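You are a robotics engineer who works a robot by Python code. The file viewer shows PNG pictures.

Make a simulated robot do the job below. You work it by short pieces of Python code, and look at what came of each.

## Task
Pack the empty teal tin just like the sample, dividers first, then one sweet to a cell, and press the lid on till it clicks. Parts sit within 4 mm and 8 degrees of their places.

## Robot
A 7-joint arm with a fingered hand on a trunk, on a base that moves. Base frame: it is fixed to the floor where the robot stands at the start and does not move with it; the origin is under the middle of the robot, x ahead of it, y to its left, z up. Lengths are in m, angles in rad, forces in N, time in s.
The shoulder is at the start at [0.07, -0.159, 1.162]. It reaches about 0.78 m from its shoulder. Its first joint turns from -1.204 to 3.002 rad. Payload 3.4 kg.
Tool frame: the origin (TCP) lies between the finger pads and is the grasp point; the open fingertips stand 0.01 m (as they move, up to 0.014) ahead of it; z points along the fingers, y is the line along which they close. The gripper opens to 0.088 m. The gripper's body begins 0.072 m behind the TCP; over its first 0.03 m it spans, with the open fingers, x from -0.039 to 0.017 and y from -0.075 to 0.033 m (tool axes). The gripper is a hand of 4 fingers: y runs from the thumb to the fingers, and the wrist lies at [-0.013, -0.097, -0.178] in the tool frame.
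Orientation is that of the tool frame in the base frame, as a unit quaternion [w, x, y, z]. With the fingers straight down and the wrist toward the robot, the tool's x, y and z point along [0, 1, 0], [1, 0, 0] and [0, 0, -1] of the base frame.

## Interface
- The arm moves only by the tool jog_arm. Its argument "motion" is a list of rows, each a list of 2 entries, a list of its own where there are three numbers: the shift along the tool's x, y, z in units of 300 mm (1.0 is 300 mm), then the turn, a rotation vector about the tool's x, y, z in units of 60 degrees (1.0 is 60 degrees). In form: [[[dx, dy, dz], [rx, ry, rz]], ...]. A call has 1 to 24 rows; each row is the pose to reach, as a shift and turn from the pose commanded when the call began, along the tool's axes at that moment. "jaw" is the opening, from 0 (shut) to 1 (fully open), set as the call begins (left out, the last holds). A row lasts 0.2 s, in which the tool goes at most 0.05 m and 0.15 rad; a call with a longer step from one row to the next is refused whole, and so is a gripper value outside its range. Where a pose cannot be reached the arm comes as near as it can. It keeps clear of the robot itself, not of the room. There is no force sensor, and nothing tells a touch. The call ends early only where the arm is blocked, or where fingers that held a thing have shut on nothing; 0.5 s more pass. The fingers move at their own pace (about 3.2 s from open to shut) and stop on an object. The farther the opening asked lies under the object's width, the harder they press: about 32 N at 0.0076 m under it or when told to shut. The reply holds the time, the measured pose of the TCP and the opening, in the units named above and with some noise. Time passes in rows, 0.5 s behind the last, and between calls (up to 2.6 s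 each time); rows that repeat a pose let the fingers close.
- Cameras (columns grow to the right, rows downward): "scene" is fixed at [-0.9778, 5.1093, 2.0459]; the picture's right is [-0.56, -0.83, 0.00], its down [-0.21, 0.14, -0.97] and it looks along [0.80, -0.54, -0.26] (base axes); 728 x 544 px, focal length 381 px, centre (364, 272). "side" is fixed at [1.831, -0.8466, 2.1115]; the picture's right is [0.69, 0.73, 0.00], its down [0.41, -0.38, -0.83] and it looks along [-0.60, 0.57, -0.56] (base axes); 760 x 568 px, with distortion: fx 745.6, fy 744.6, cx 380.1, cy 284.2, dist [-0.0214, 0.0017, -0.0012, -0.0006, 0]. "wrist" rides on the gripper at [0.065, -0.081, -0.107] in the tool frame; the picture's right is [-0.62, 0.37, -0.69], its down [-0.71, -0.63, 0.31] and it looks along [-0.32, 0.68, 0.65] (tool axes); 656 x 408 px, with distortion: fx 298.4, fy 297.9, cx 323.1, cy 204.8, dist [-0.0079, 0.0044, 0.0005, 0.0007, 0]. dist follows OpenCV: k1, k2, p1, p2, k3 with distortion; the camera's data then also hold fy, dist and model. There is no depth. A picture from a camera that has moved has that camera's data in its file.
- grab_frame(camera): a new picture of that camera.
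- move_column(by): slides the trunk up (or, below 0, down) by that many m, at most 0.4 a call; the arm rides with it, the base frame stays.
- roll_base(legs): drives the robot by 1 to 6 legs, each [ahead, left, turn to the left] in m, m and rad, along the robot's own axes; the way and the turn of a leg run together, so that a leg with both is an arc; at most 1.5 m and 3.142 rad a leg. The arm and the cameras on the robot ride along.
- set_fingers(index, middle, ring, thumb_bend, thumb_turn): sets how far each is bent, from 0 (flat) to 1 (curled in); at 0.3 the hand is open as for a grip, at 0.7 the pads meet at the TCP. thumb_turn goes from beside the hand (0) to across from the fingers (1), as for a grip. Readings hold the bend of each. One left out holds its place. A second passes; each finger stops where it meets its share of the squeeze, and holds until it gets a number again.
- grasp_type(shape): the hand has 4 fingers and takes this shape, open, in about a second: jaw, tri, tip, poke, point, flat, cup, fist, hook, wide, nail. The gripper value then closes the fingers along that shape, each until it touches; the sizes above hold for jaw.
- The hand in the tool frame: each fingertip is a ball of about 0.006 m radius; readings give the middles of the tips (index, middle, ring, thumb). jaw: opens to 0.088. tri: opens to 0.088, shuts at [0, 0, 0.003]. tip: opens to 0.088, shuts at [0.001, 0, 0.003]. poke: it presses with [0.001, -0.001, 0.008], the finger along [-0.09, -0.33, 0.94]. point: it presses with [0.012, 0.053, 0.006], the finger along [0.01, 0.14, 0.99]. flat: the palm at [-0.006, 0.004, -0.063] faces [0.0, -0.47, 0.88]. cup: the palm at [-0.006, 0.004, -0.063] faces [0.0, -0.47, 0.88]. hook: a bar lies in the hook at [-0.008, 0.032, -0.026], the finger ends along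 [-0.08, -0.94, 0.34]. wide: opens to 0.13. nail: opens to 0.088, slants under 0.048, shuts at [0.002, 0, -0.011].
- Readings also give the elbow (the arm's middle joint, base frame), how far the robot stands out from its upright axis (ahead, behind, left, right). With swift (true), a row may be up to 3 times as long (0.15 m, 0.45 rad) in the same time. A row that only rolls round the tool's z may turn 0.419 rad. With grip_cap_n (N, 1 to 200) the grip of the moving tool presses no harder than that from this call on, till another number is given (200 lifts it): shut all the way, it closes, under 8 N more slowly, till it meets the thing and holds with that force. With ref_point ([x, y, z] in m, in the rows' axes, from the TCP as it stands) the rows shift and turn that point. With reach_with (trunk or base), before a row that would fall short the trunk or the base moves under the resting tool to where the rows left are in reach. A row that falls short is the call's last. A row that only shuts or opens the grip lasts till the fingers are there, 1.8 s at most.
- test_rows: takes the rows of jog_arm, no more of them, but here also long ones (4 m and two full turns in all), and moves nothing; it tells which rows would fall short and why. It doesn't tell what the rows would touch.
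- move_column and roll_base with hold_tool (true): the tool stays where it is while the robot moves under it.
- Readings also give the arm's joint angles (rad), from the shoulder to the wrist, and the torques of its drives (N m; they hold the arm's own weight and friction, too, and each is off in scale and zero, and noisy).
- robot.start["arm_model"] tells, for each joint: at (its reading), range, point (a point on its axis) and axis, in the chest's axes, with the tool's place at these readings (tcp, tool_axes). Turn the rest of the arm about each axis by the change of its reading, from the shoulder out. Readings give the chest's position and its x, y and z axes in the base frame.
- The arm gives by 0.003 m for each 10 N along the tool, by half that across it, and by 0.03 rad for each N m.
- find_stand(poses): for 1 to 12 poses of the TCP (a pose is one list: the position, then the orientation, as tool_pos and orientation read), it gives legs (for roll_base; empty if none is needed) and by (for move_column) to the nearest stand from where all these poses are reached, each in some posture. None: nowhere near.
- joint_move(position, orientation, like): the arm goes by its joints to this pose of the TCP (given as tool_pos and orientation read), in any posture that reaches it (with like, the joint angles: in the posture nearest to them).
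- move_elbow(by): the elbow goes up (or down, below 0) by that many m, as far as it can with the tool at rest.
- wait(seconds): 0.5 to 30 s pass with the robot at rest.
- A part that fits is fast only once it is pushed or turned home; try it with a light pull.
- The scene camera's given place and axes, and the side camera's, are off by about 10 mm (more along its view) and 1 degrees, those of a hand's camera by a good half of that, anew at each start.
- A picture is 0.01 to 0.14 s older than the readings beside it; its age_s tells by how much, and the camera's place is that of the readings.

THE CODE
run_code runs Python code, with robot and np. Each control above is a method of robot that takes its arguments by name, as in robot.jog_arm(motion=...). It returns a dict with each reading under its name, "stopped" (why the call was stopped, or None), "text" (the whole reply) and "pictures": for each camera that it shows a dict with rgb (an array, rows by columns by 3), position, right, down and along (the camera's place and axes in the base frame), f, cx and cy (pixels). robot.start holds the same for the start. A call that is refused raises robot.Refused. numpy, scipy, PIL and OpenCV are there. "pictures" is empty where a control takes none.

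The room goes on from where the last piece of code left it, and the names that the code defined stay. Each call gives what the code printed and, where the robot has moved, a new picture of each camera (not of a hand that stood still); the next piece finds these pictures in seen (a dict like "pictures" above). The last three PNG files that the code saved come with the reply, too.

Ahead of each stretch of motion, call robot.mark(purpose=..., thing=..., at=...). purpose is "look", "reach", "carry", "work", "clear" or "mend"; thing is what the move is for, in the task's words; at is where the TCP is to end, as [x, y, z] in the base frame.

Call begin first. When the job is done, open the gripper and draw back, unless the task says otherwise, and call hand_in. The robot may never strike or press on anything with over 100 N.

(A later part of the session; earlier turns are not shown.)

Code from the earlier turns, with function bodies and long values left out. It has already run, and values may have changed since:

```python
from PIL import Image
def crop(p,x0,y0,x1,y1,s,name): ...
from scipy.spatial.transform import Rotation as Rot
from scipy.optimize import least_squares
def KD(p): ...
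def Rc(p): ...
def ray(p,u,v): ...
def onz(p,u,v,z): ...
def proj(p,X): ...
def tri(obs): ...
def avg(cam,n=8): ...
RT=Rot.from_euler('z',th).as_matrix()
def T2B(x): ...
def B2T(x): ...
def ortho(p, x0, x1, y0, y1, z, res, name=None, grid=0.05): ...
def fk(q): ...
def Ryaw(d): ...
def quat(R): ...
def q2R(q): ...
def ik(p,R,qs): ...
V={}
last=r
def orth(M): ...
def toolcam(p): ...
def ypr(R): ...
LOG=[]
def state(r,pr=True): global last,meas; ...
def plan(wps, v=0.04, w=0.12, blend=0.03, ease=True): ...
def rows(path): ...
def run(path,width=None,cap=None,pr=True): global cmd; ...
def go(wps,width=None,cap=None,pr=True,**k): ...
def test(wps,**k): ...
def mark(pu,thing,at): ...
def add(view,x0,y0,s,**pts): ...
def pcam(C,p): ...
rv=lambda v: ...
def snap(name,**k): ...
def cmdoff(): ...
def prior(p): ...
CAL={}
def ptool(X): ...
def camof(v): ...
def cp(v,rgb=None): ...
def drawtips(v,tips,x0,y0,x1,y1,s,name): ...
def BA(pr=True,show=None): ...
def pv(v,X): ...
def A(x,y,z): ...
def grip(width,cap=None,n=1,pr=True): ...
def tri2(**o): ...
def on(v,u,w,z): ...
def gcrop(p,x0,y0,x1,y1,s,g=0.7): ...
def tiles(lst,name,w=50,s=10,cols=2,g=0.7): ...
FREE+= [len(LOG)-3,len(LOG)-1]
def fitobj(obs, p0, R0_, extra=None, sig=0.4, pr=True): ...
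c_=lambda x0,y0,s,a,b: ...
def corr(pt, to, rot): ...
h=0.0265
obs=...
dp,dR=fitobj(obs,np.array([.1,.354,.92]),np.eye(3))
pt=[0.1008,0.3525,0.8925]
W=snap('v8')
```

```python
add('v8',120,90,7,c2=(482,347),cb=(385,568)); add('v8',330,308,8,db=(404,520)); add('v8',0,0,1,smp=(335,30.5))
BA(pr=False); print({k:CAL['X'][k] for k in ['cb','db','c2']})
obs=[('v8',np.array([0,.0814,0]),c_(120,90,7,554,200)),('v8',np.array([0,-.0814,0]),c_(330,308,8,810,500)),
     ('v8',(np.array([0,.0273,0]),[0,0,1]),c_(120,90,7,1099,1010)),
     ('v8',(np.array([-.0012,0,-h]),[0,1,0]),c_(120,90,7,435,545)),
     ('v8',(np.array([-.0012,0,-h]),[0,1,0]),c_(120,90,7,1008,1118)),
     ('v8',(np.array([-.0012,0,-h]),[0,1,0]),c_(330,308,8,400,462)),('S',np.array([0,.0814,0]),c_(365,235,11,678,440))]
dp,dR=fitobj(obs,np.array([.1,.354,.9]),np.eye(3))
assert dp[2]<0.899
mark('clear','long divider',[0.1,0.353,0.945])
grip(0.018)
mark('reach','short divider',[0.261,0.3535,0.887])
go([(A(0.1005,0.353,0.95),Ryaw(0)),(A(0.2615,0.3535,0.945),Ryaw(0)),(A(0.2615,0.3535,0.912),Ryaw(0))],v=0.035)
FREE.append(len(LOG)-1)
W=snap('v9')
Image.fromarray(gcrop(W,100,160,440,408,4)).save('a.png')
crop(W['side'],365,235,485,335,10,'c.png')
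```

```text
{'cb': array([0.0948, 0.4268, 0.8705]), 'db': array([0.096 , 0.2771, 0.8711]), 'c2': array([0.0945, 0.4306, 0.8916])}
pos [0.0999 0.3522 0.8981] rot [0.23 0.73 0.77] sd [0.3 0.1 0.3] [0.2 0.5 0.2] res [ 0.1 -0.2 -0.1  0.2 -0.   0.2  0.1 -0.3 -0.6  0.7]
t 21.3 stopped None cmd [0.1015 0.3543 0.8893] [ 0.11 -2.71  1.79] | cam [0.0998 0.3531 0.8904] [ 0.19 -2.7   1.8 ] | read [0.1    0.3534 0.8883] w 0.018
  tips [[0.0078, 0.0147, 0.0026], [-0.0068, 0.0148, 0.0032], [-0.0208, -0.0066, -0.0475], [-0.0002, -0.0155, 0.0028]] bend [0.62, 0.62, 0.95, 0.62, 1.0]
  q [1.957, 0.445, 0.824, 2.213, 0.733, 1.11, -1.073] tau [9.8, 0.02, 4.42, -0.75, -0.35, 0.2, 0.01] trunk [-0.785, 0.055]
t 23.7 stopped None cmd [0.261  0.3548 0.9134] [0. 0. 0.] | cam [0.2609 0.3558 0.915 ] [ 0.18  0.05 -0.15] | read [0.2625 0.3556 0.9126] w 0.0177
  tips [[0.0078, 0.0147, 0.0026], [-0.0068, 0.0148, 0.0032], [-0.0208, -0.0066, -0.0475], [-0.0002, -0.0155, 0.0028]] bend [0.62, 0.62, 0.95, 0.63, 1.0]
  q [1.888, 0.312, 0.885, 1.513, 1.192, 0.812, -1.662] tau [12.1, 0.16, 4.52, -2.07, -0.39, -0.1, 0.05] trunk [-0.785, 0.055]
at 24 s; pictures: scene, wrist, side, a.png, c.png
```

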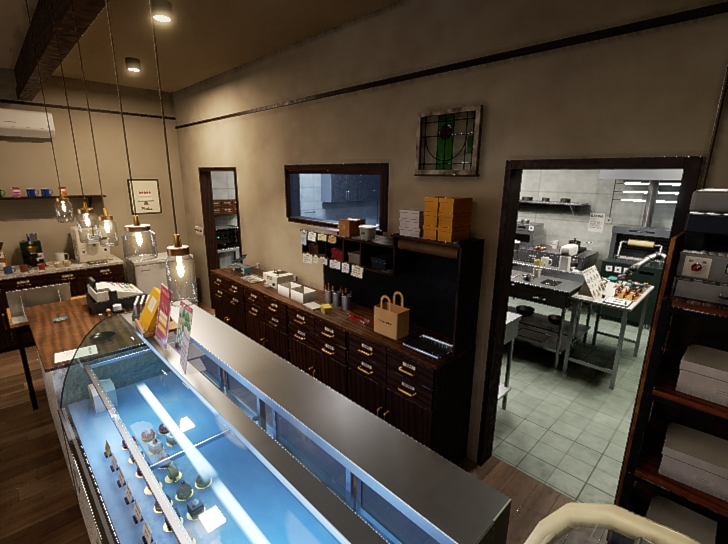

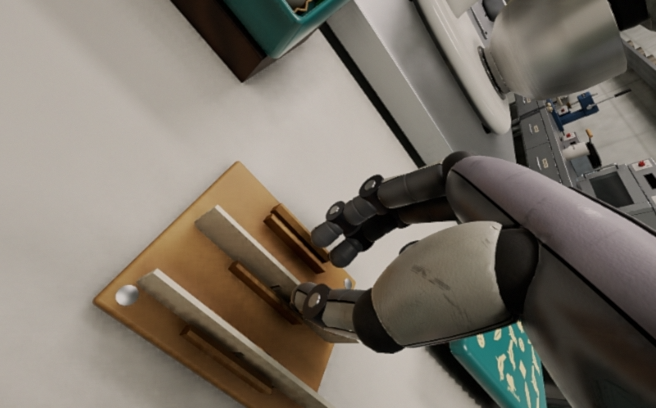

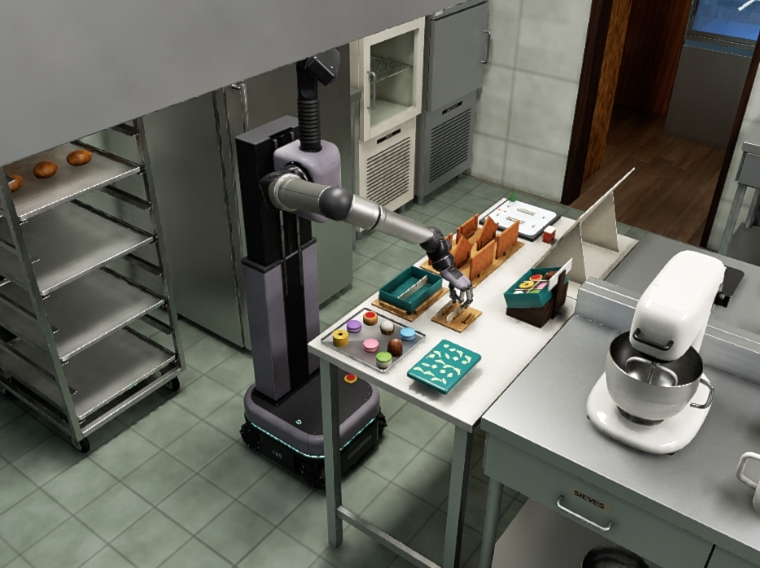

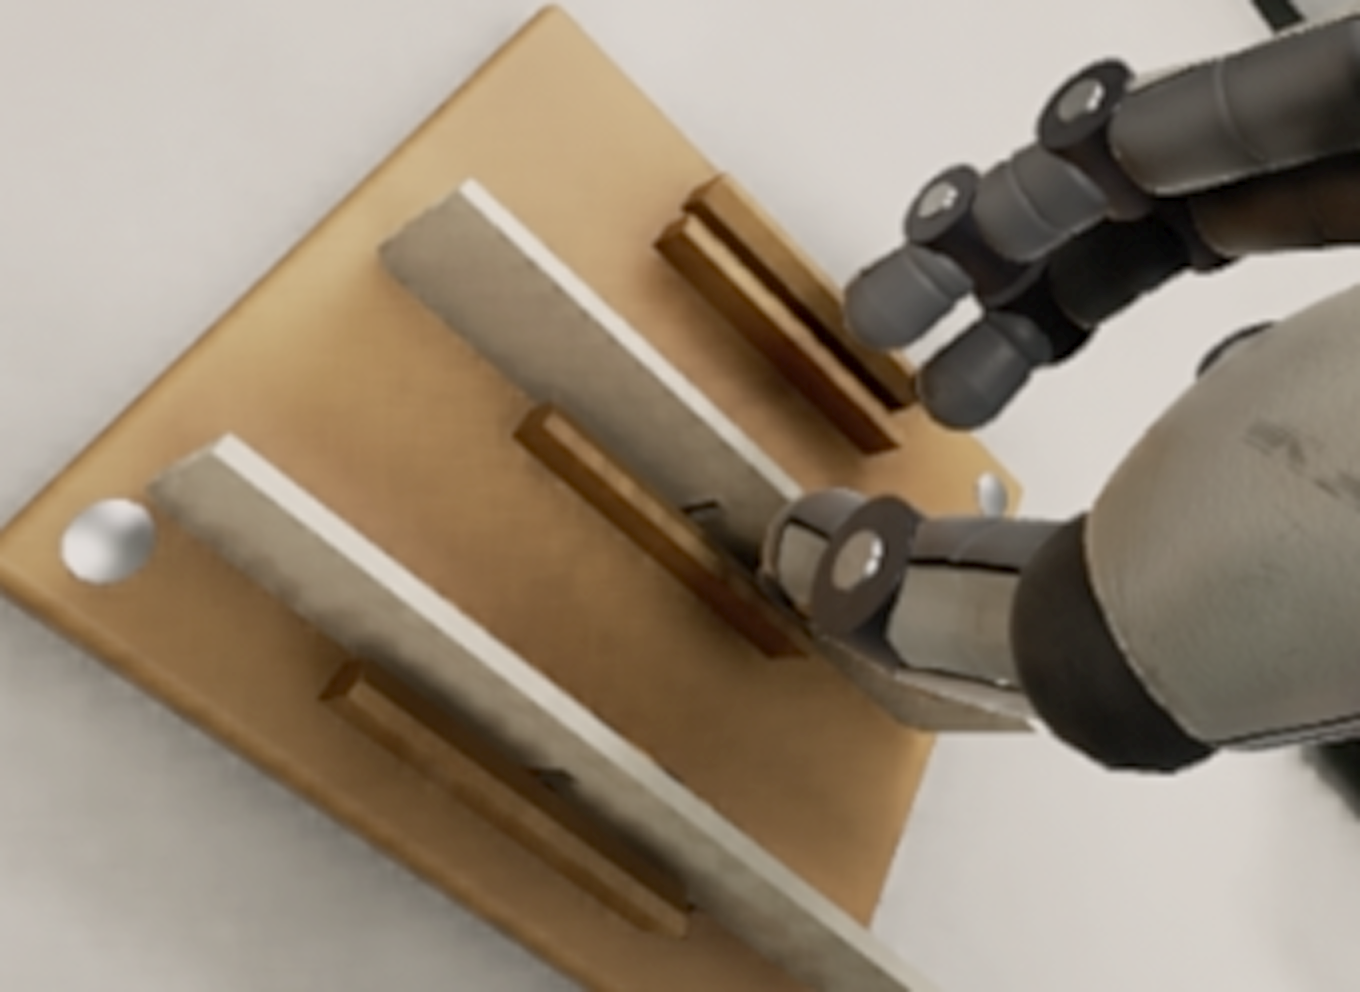

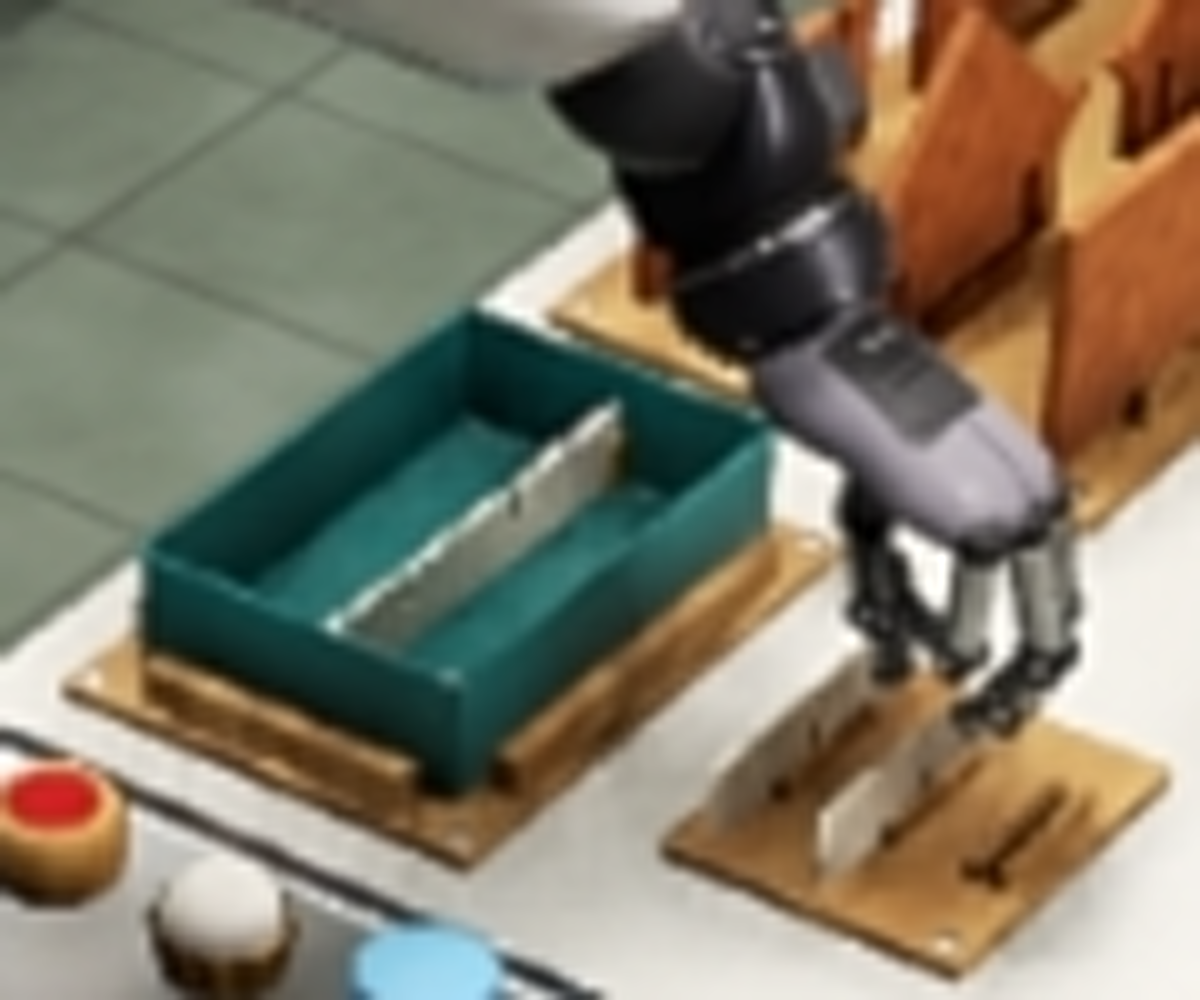

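```python
OFF=np.array([0.0,-0.0007,-0.001])
add('v9',100,160,4,aL=(465,184),bL=(220,442),scr=(109,541),rl=(653,244),rl2=(514,435)); add('v9',0,0,1,smp=(241.7,83.3))
BA(pr=False); print({k:CAL['X'][k] for k in ['aL','aR','bL','bR']},CAL['tools']['v9'][0])
TC=np.array([0.1003,0.3523,0]); TY=0.72
def tin(x,y,z): return TC+Rot.from_euler('z',TY,degrees=True).apply([x,y,z])
go([(A(0.2617,0.3335,0.8873),Ryaw(0.3))],v=0.016)
grip(0,cap=15)
mark('carry','short divider',tin(0.02,0.0273,0.893))
wp=[(A(0.2617,0.3335,0.955),Ryaw(0.3)),(A(*tin(0.02,0.0278,0.95)),Ryaw(90.7))]
test(wp)
```

```text
{'aL': array([0.2606, 0.4072, 0.8923]), 'aR': array([0.2613, 0.2999, 0.8924]), 'bL': array([0.2244, 0.4073, 0.8924]), 'bR': array([0.225 , 0.3001, 0.8924])} [0.262  0.3553 0.9138]
t 24.9 stopped None cmd [0.2617 0.3342 0.8883] [0.  0.  0.3] | cam [0.2618 0.3343 0.8884] [-0.04 -0.07  0.24] | read [0.2615 0.335  0.8873] w 0.0177
  tips [[0.0078, 0.0147, 0.0026], [-0.0068, 0.0148, 0.0032], [-0.0208, -0.0066, -0.0475], [-0.0002, -0.0155, 0.0028]] bend [0.62, 0.62, 0.95, 0.63, 1.0]
  q [1.85, 0.347, 0.843, 1.518, 1.119, 0.759, -1.632] tau [12.09, -0.35, 4.36, -2.36, -0.22, -0.12, -0.03] trunk [-0.785, 0.055]
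t 26.5 stopped None cmd [0.2617 0.3342 0.8883] [0.  0.  0.3] | cam [0.2614 0.3349 0.888 ] [0.09 0.08 0.36] | read [0.2609 0.3346 0.8878] w 0.0
  tips [[0.0079, 0.005, 0.0025], [-0.0075, 0.0045, 0.003], [-0.0206, -0.0064, -0.0506], [0.0002, -0.0047, 0.003]] bend [0.7, 0.7, 0.98, 0.7, 1.0]
  q [1.852, 0.347, 0.843, 1.52, 1.119, 0.757, -1.632] tau [12.48, 0.75, 4.19, -2.54, -0.42, 0.06, 0.03] trunk [-0.785, 0.055]
would fall short: row 11, 12, 13, 14, 15, 16 (row 11: joint 7 at its end (1 is at the shoulder); short by 0.007 m and 0.087 rad; another posture of the arm reaches the last pose; with reach_with the robot looks for a place from which the rows are in reach)
fingertips at the last pose, as now bent (base frame): [[0.594, 0.499, 0.947], [0.609, 0.502, 0.947], [0.625, 0.494, 1.001], [0.604, 0.491, 0.947]]
at 27 s; pictures: scene, wrist, side
```

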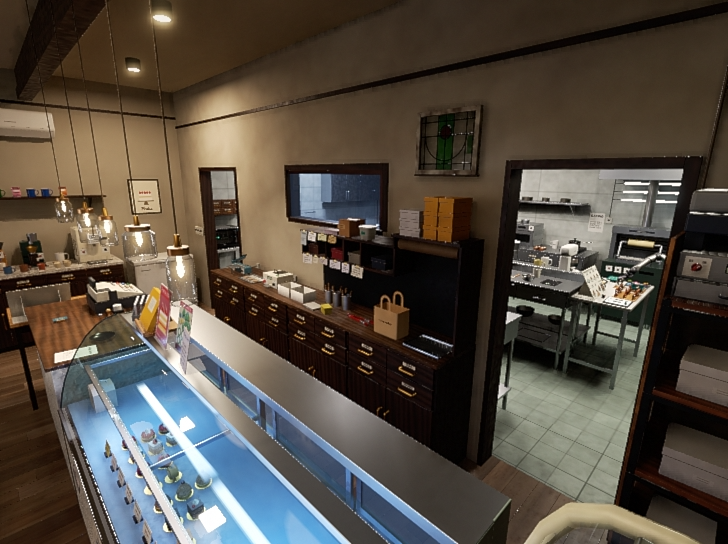

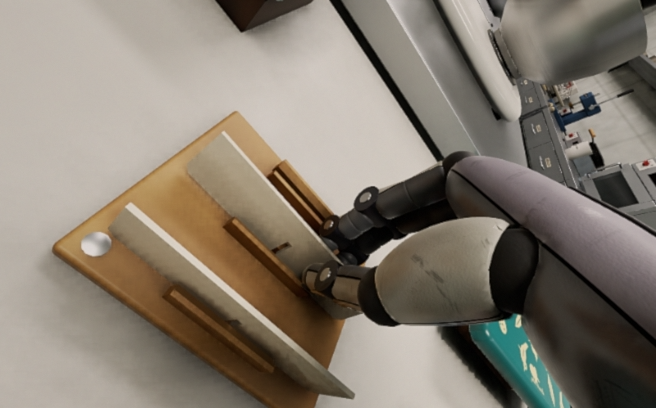

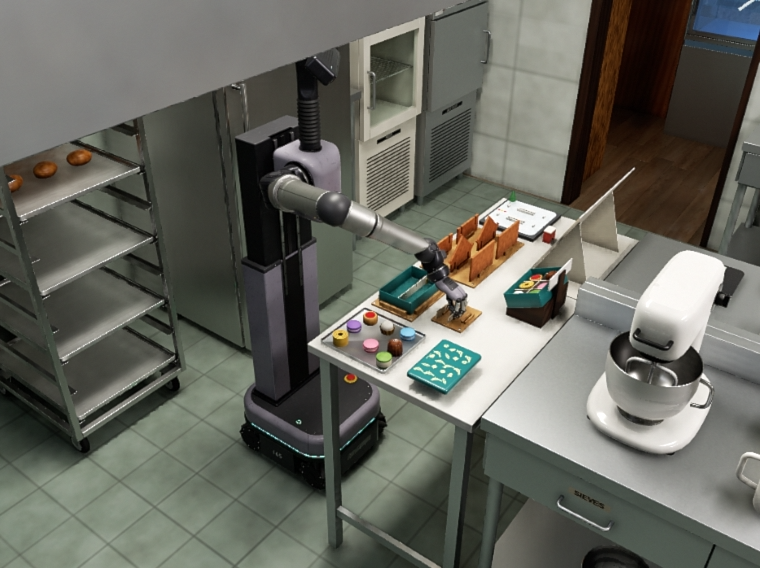

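```python
for sy in [0.0273,-0.0273]:
    print('right turn',sy); test([(A(0.2617,0.3335,0.955),Ryaw(0.3)),(A(*tin(-0.02,sy,0.95)),Ryaw(-89.3)),(A(*tin(-0.02,sy,0.89)),Ryaw(-89.3))])
    print('left turn late',sy); test([(A(0.2617,0.3335,0.955),Ryaw(0.3)),(A(*tin(0.02,sy,0.95)),Ryaw(20)),(A(*tin(0.02,sy,0.95)),Ryaw(90.7)),(A(*tin(0.02,sy,0.89)),Ryaw(90.7))])
CH=B2T(last['chest position']); CR=RT.T@np.array(last['chest axes']).T
def ikT(p,R,q): return ik(CR.T@(np.array(p)-CH),CR.T@R,np.array(q))
def ikn(p,R,qs):
    p=CR.T@(np.array(p)-CH);R=CR.T@R
    def f(q):
        a,b,_=fk(q); return np.r_[(a-p)*100,Rot.from_matrix(b@R.T).as_rotvec()*30,(q-qs)*0.05]
    return least_squares(f,qs).x
for yy,xx in [(-89,-.02),(90,.02)]:
    q=np.array(last['joint angles'])
    for p,R in plan([(A(0.2617,0.3335,0.955),Ryaw(0.3)),(A(*tin(xx,0.027,0.95)),Ryaw(yy)),(A(*tin(xx,0.027,0.89)),Ryaw(yy))]):
        q=ikn(p,R,q)
    print(yy,q,fk(q)[2]@CR.T+CH)
```

```text
right turn 0.0273
every row is in reach
fingertips at the last pose, as now bent (base frame): [[0.572, 0.485, 0.887], [0.558, 0.482, 0.887], [0.542, 0.49, 0.941], [0.563, 0.493, 0.887]]
left turn late 0.0273
every row is in reach
fingertips at the last pose, as now bent (base frame): [[0.594, 0.499, 0.887], [0.609, 0.501, 0.887], [0.625, 0.493, 0.941], [0.604, 0.49, 0.887]]
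right turn -0.0273
every row is in reach
fingertips at the last pose, as now bent (base frame): [[0.582, 0.431, 0.887], [0.567, 0.428, 0.887], [0.552, 0.436, 0.941], [0.572, 0.439, 0.887]]
left turn late -0.0273
every row is in reach
fingertips at the last pose, as now bent (base frame): [[0.604, 0.445, 0.887], [0.619, 0.448, 0.887], [0.634, 0.439, 0.941], [0.614, 0.437, 0.887]]
-89 [ 1.8728 -0.0222  0.9447  1.6175  1.8206  1.5938 -0.1199] [[-0.2643  0.2732  1.1632]
 [-0.2638  0.2065  1.1633]
 [-0.1837  0.209   1.1882]
 [ 0.0075  0.2382  1.2303]
 [ 0.0448  0.3158  1.1838]
 [ 0.0658  0.4765  1.0689]
 [ 0.0663  0.4433  1.0249]]
90 [ 1.6129  0.6718  1.2184  1.7302  2.0139  0.7144 -3.9186] [[-0.2643  0.2732  1.1632]
 [-0.2638  0.2065  1.1633]
 [-0.1977  0.1548  1.1661]
 [-0.0266  0.0554  1.1635]
 [ 0.0413  0.1188  1.1328]
 [ 0.1326  0.2833  1.0688]
 [ 0.1325  0.3164  1.0249]]
at 27 s; pictures: scene, wrist, side
```

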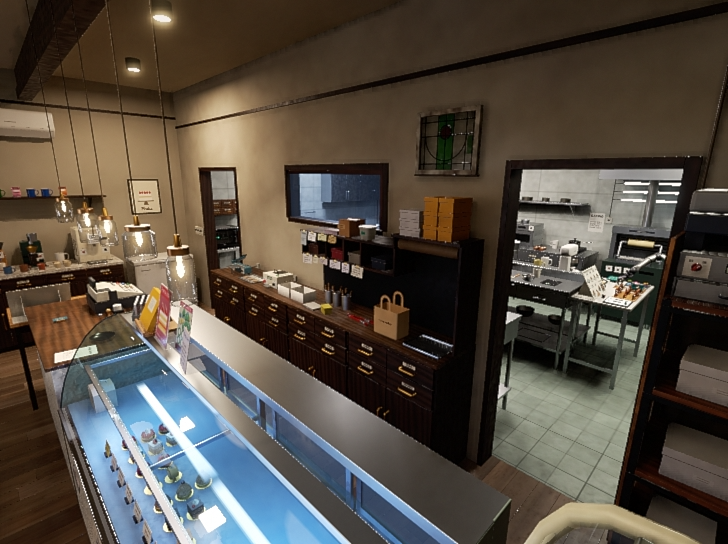

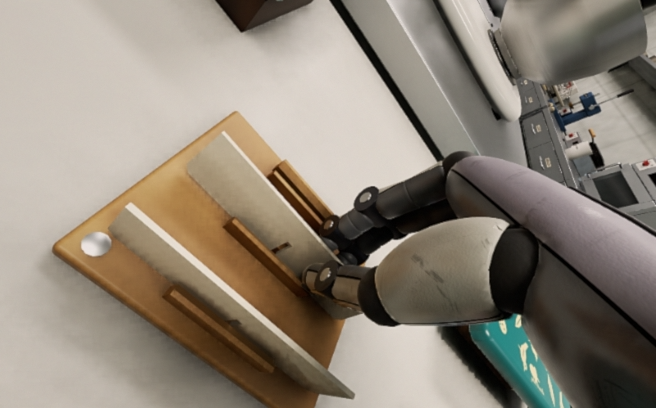

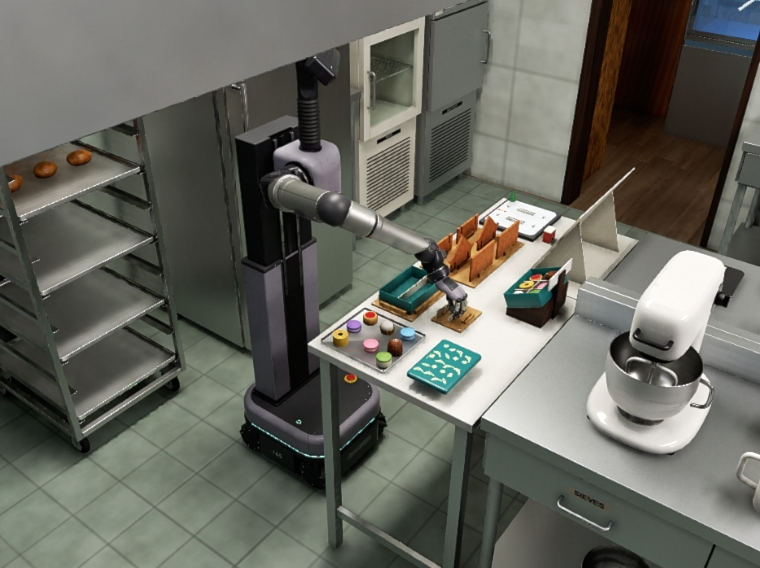

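```python
mark('carry','short divider',tin(-0.02,0.0273,0.893))
go([(A(0.2617,0.3335,0.96),Ryaw(0.3)),(A(*tin(-0.02,0.0273,0.945)),Ryaw(-89.3))],v=0.035,w=0.14)
W=snap('v10')
Image.fromarray(gcrop(W,80,100,420,408,4)).save('a.png')
crop(W['side'],365,235,465,325,11,'c.png')
```

```text
t 30.2 stopped None cmd [0.08  0.38  0.946] [  0.    0.  -89.3] | cam [0.0819 0.3783 0.9475] [ -0.15   0.08 -89.41] | read [0.0816 0.3782 0.9464] w 0.0
  tips [[0.0058, 0.0049, 0.0032], [-0.0058, 0.0037, 0.0033], [-0.0213, -0.0035, -0.0547], [0.001, -0.0048, 0.0027]] bend [0.7, 0.71, 1.0, 0.7, 1.0]
  q [1.974, 0.033, 1.031, 1.658, 1.885, 1.691, -0.148] tau [10.35, 1.12, 3.9, -2.14, 0.0, 0.49, -0.01] trunk [-0.785, 0.055]
at 30 s; pictures: scene, wrist, side, a.png, c.png
```

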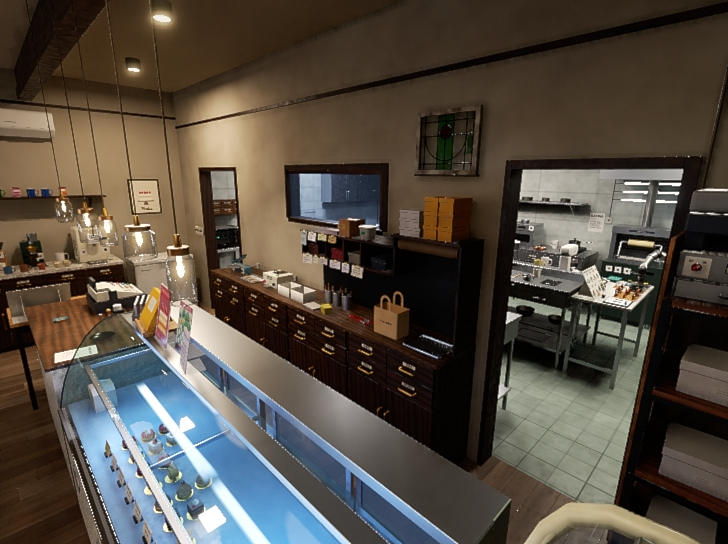

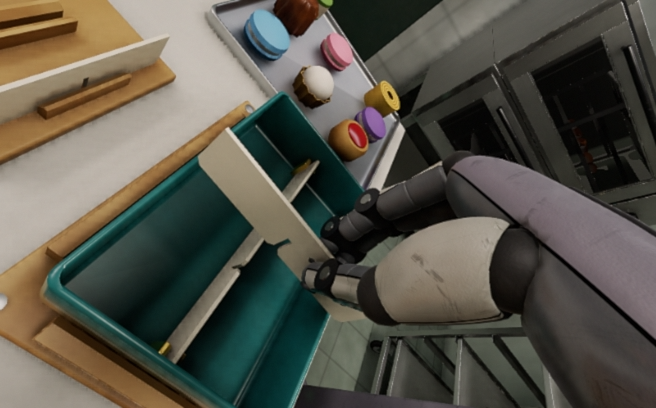

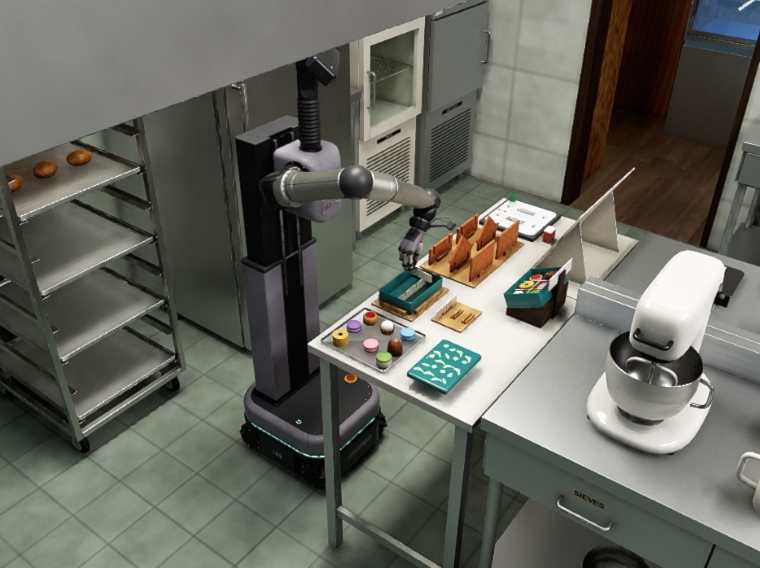

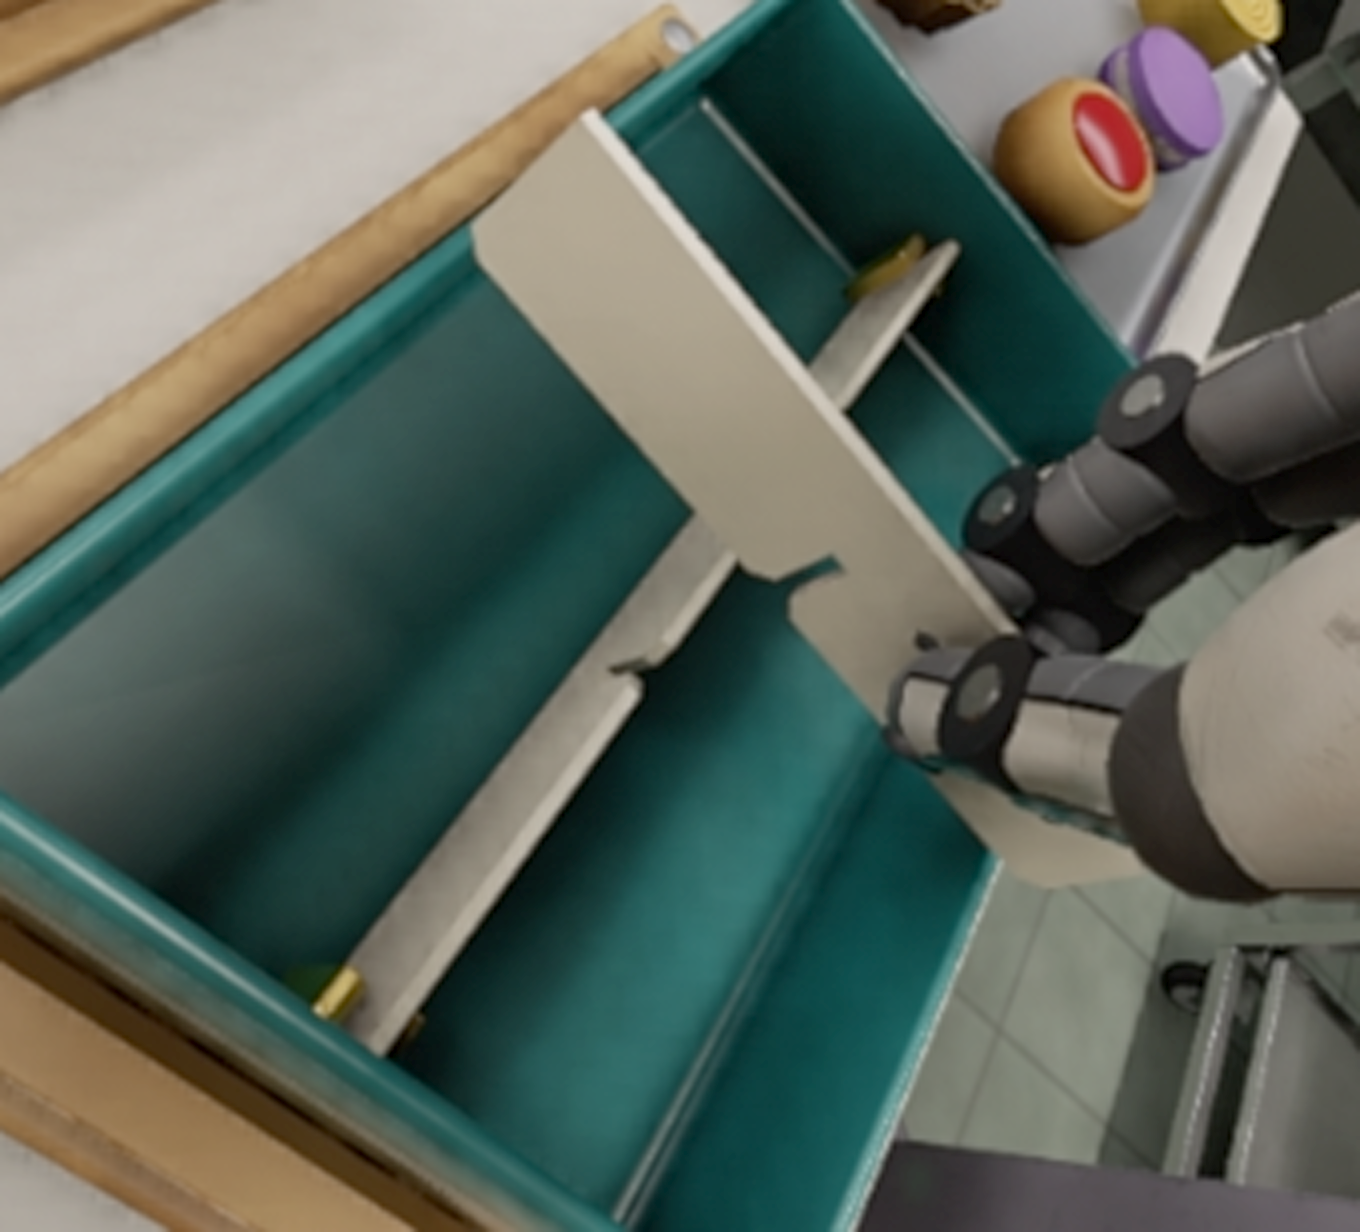

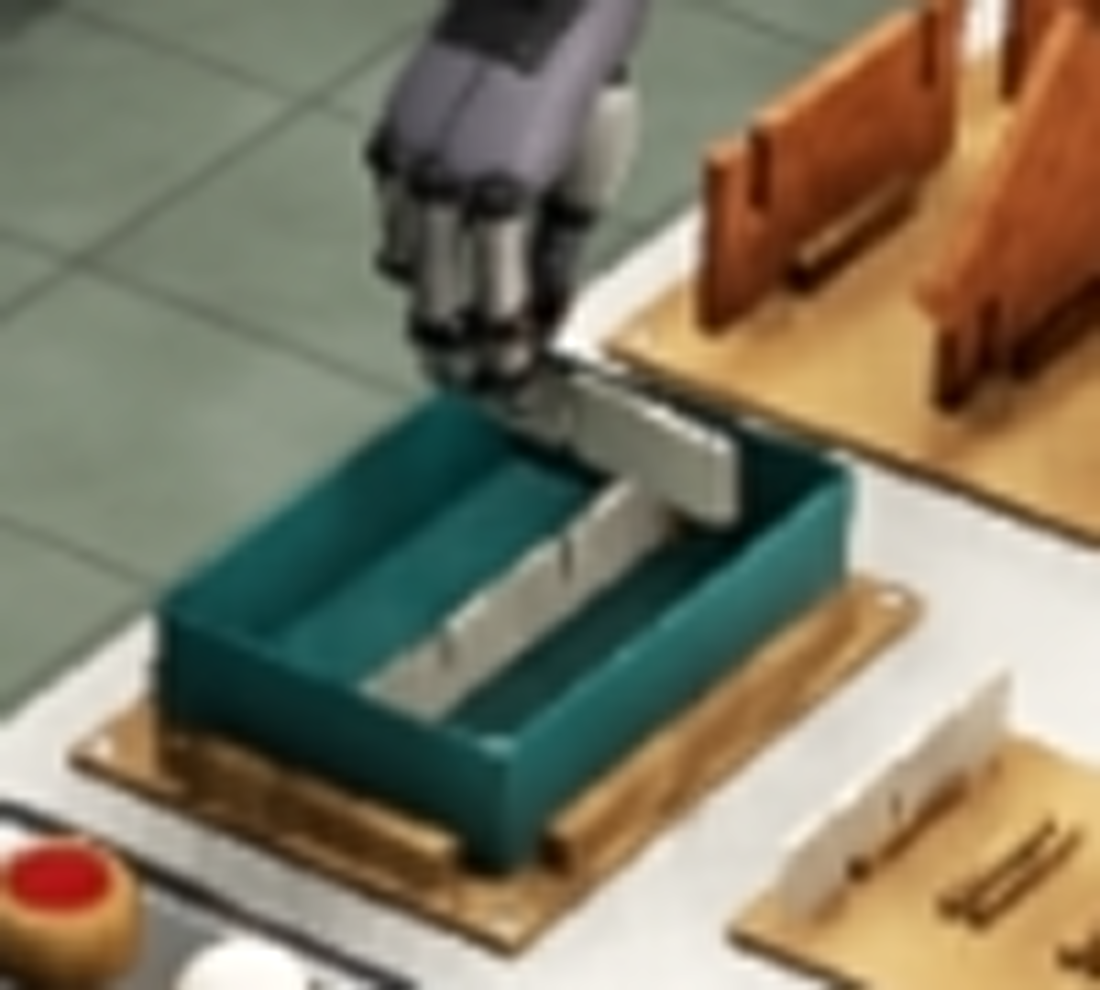

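```python
Image.fromarray(gcrop(W,140,0,420,200,5,0.85)).save('a.png')
Image.fromarray(gcrop(W,185,115,375,335,6,1.0)).save('b.png')
Image.fromarray(gcrop(V['v0'],0,208,200,408,6,0.85)).save('c.png')
```

```text
at 30 s; pictures: a.png, b.png, c.png
```

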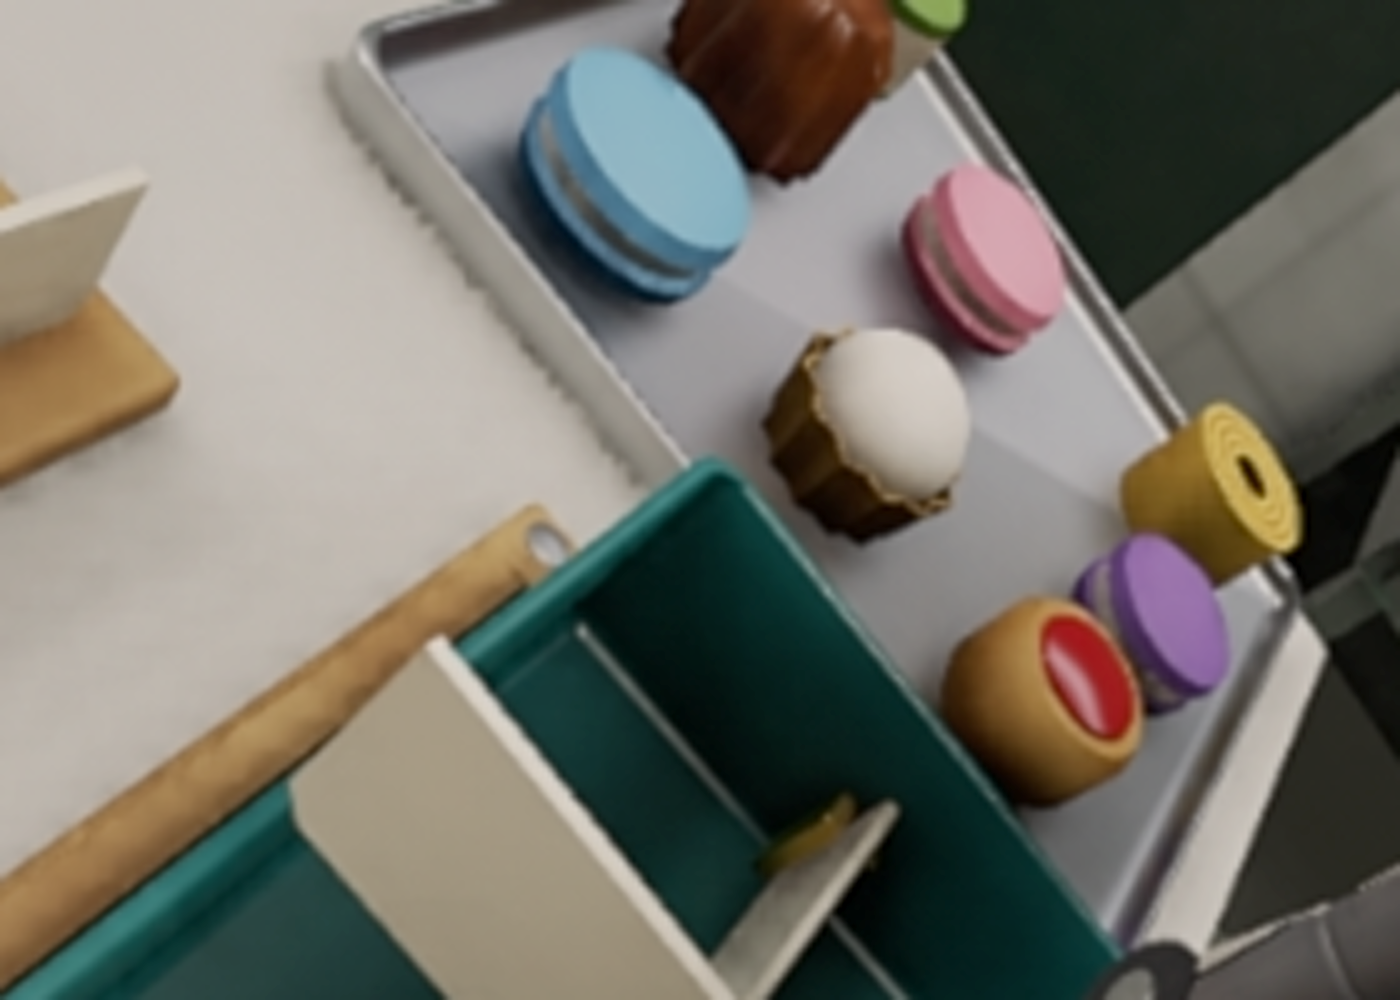

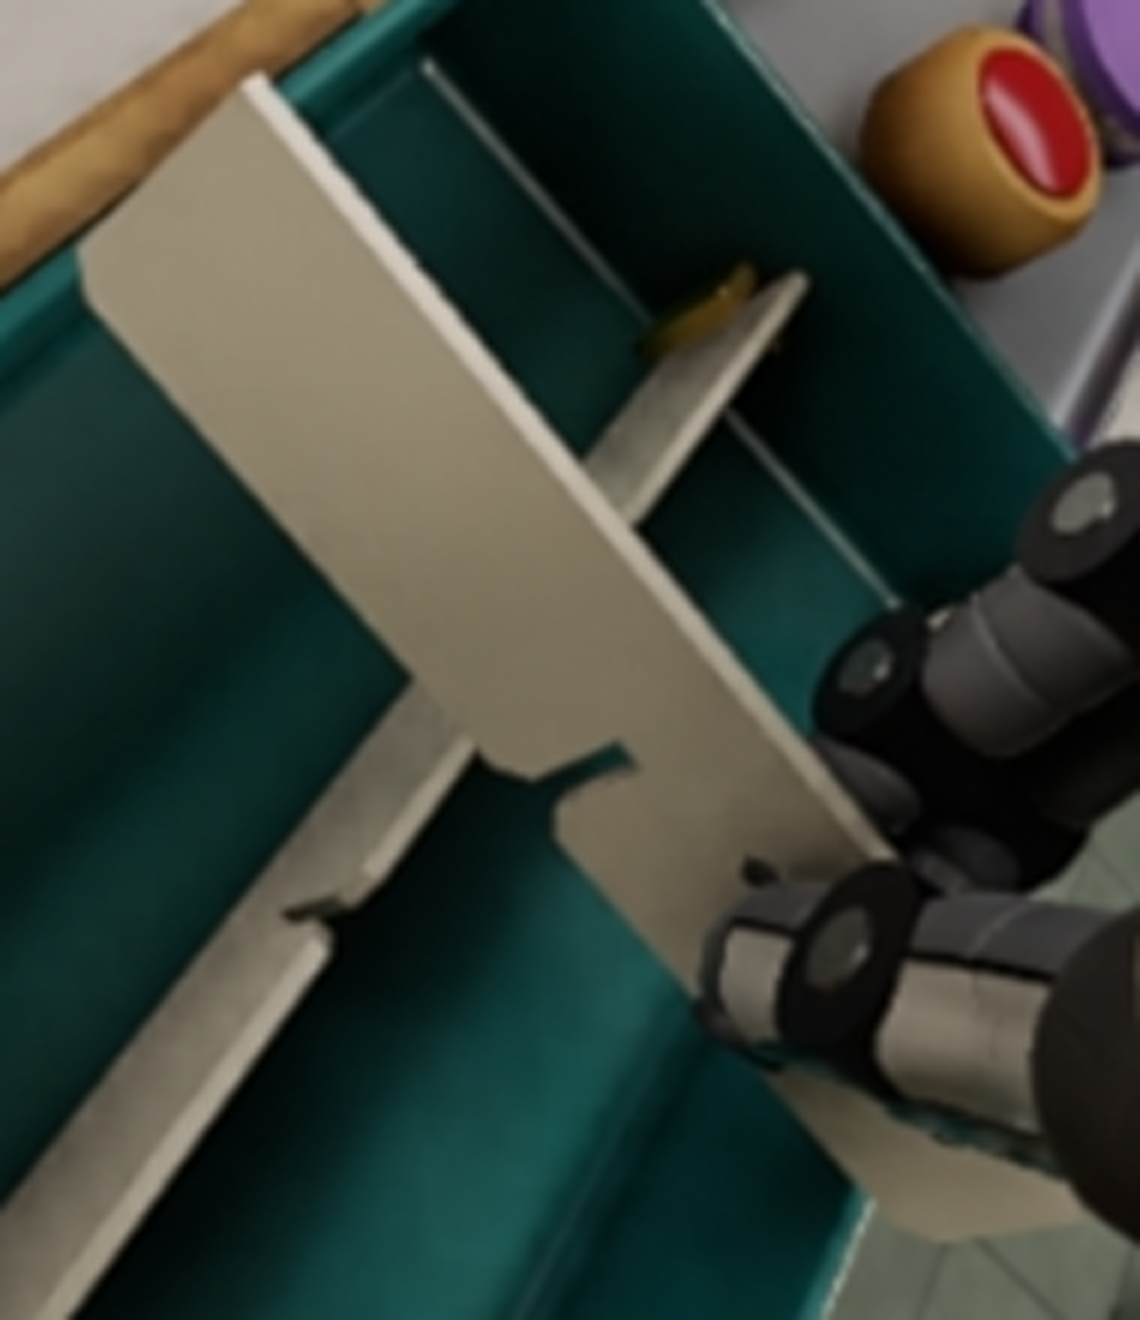

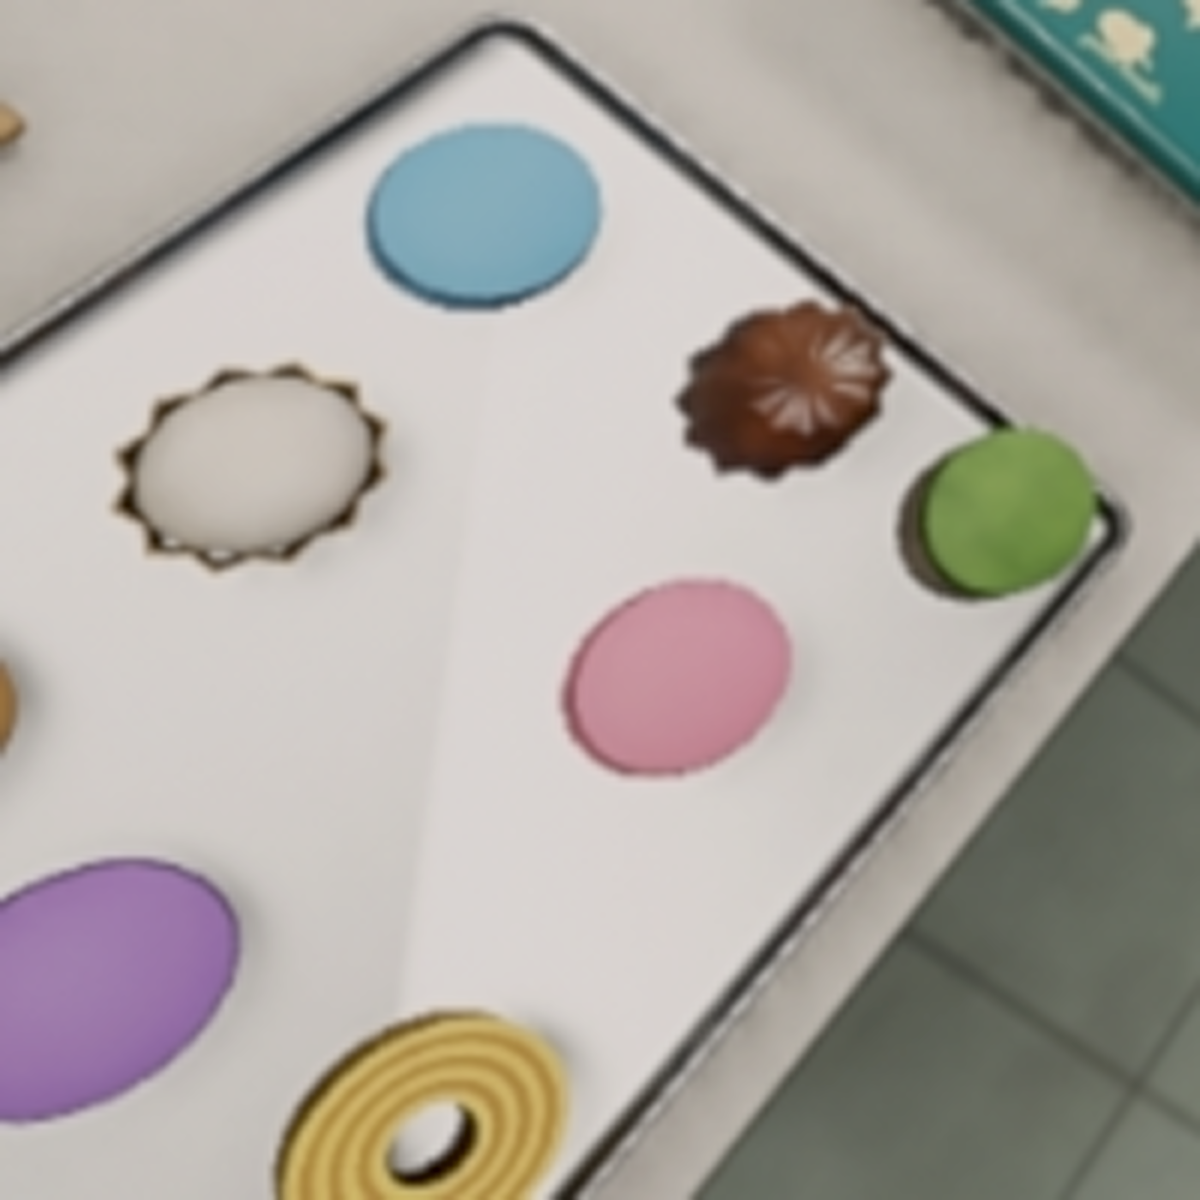

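```python
add('v10',140,0,5,bR=(141,175),rkR=(177,388),blue=(659,150),pink=(1001,241),ring=(1252,477),purple=(1175,612),jam=(1089,676),tscr2=(548,545),d1=(843,806),ER=(894,804))
add('v10',80,100,4,c1=(335,990))
add('v0',0,208,6,pink=(682,675),ring=(430,1144))
add('S',300,250,6,pink=(425,564),ring=(243,505),purple=(324,448),jam=(422,389))
add('S',365,255,10,tscr2=(461,634))
add('v8',330,308,8,ER=(810,500))
BA(show=['bR','rkR','blue','pink','ring','purple','jam','tscr2','d1','d2','c1','c2','ER','green'])
hs=0.0537
obs=[('v10',np.array([0,hs,0]),c_(185,115,6,250,77)),
     ('v10',(np.array([-.0012,hs,0]),[0,0,1]),c_(185,115,6,80,245)),
     ('v10',(np.array([-.0012,-hs,0]),[0,0,1]),c_(185,115,6,960,1241)),
     ('v10',(np.array([-.0012,-hs,0]),[0,0,1]),c_(185,115,6,1090,1222)),
     ('v10',(np.array([-.0012,0,0]),[0,0,1]),c_(185,115,6,628,754)),
     ('v10',(np.array([0,0,0]),[0,1,0]),c_(185,115,6,880,852)),
     ('v10',(np.array([-.0012,0,-h]),[0,1,0]),c_(185,115,6,92,305)),
     ('v10',(np.array([-.0012,0,-h]),[0,1,0]),c_(185,115,6,860,1186)),
     ('S',np.array([0,hs,0]),c_(365,235,11,735,447))]
dp,dR=fitobj(obs,np.array([.1,.38,.95]),rv([0,0,-np.pi/2]))
print(Rot.from_matrix(dR@rv([0,0,np.pi/2])).as_rotvec(degrees=True),dp+dR@[0,0,-h])
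print('slot mouth',on('v10',*c_(185,115,6,320,955),0.8975),on('v10',*c_(185,115,6,373,871),0.8975))
```

```text
mount mm [0.3648 6.1342 8.3492] +- [0.441  0.5    0.5705] deg [-0.0021  0.4311 -0.1596] +- [0.0968 0.1016 0.12  ]
side [ 1.2 -1.   0.1  0.8  0.2  0.2]
v0 [ 0.5 -0.5 -0.1 -1.5 -0.2 -1. ] tool-cmd mm [ 0.5 -1.2 -0.7] [-0.03  0.03  0.45]
v1 [ 0.8 -0.5 -1.4  0.1 -0.   0.1] tool-cmd mm [ 1.5 -0.9 -2.2] [-0.09  0.08 -0.1 ]
v10 [ 0.9  2.3  3.1  0.2 -1.1  0.5] tool-cmd mm [1.5 0.2 1.9] [ -0.04   0.06 -89.42]
v2 [-1.6  0.6 -0.3 -0.2  0.1 -0.7] tool-cmd mm [-1.  -0.2 -0.9] [-0.18  0.21 -0.14]
v3 [-0.3 -1.8 -0.8  0.1  0.8  1.5] tool-cmd mm [-0.  -1.9 -1.9] [-0.05  0.15  0.01]
v4 [-0.2 -0.2  0.2  0.4 -0.6  0.9] tool-cmd mm [-0.1 -0.4 -1. ] [-0.07  0.06 -0.07]
v5 [ 1.3 -0.  -0.   0.4 -0.6  1. ] tool-cmd mm [ 0.4 -0.5 -0.6] [-0.02 -0.05 -0.06]
v6 [-0.4 -0.2  0.1 -0.8  1.4 -1.1] tool-cmd mm [-0.9 -0.8 -0.5] [-0.54 -1.61  0.9 ]
v7 [-1.  -0.2 -0.4 -0.6  0.5 -0.7] tool-cmd mm [-0.6 -1.1 -0.9] [ 0.41 -2.46  2.01]
v8 [-0.8  0.4 -0.   0.9 -0.9  0.4] tool-cmd mm [-1.8 -1.2  1.8] [ 0.27 -2.89  1.72]
v9 [ 0.6  0.6  0.8  0.1 -0.8 -0.7] tool-cmd mm [0.8 0.5 0.2] [ 0.27  0.11 -0.23]
bR [0.2237 0.3009 0.8932] [0.5 0.5 0.7] {'v1': 0.1, 'v2': 0.2, 'v0': 0.2, 'v10': 0.2}
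rkR [0.2103 0.2954 0.8654] [0.5 0.6 0.8] {'v1': 0.4, 'v0': 0.5, 'S': 0.7, 'v10': 0.6}
blue [0.2057 0.1866 0.8846] [0.6 0.6 0.8] {'v0': 0.3, 'v1': 0.1, 'S': 0.2, 'v10': 0.2}
green [0.2226 0.056  0.8907] [0.8 0.8 1. ] {'v0': 0.3, 'v1': 0.2, 'S': 0.4, 'v5': 0.1}
c1 [0.1034 0.4314 0.8923] [0.5 0.5 0.8] {'v1': 0.4, 'S': 0.5, 'v5': 0.1, 'v10': 0.3}
c2 [0.0931 0.4312 0.893 ] [0.5 0.5 0.8] {'v1': 0.3, 'S': 0.2, 'v5': 0.1, 'v6': 0.2, 'v7': 0.4, 'v8': 0.3}
d1 [0.1045 0.276  0.8935] [0.5 0.7 0.9] {'v5': 0.5, 'v1': 0.4, 'v10': 0.3}
d2 [0.0953 0.2751 0.8916] [0.5 0.7 0.9] {'v5': 0.4, 'v1': 0.4, 'v6': 0.5, 'v7': 0.1}
pink [0.1572 0.0853 0.8836] [0.8 0.8 0.9] {'v10': 0.4, 'v0': 0.3, 'S': 0.2}
ring [0.0728 0.0596 0.8927] [0.8 0.8 1. ] {'v10': 0.6, 'v0': 0.3, 'S': 0.0}
purple [0.0672 0.1245 0.8845] [0.8 1.2 1. ] {'v10': 0.0, 'S': 0.1}
jam [0.0791 0.1834 0.8895] [0.7 1.1 1. ] {'v10': 0.0, 'S': 0.0}
tscr2 [0.1641 0.2623 0.8693] [0.6 0.9 1. ] {'v10': 0.0, 'S': 0.1}
ER [0.0995 0.2722 0.8992] [0.5 0.7 0.7] {'v10': 0.2, 'v8': 0.1}
tips [ 0.9 -0.6 -0.5 -0.4 -0.9 -0.1 -0.7  0.4  0.   1.4  1.  -2.9]
pos [0.1014 0.3765 0.9549] rot [  1.98   3.   -94.94] sd [0.1 0.3 0.3] [0.6 0.3 0.3] res [-0.1 -0.1  0.1  0.1 -0.  -0.2 -0.  -0.   0.  -0.7  0.1]
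[ 3.1307  0.6426 -4.9676] [0.1012 0.378  0.9284]
slot mouth [0.0973 0.3857 0.8975] [0.098  0.3762 0.8975]
at 30 s; pictures: none, as the robot has not moved
```

```python
pt=[0.1012,0.378,0.9284]; ro=[-2.5,-0.6,5.7]
go([corr(pt,[0.099,0.3807,0.921],ro),corr(pt,[0.099,0.3807,0.902],ro)],v=0.008,w=0.06,blend=0.002)
W=snap('v11')
Image.fromarray(gcrop(W,185,115,375,335,6,0.9)).save('a.png')
Image.fromarray(gcrop(W,140,0,420,200,5,0.85)).save('b.png')
crop(W['side'],365,235,465,325,11,'c.png')
```

```text
t 31.9 stopped None cmd [0.0774 0.3814 0.9193] [  0.44  -2.53 -83.61] | cam [0.0779 0.3813 0.9202] [  0.5   -2.63 -83.56] | read [0.0783 0.3797 0.9182] w 0.0
  tips [[0.0075, 0.0064, 0.0042], [-0.0058, 0.0037, 0.0033], [-0.0213, -0.0035, -0.0547], [0.0008, -0.0044, 0.0029]] bend [0.69, 0.71, 1.0, 0.7, 1.0]
  q [1.934, -0.024, 0.984, 1.672, 1.805, 1.658, -0.164] tau [10.03, 1.13, 4.01, -2.11, -0.15, 0.46, 0.06] trunk [-0.785, 0.055]
at 32 s; pictures: scene, wrist, side, a.png, b.png, c.png
```

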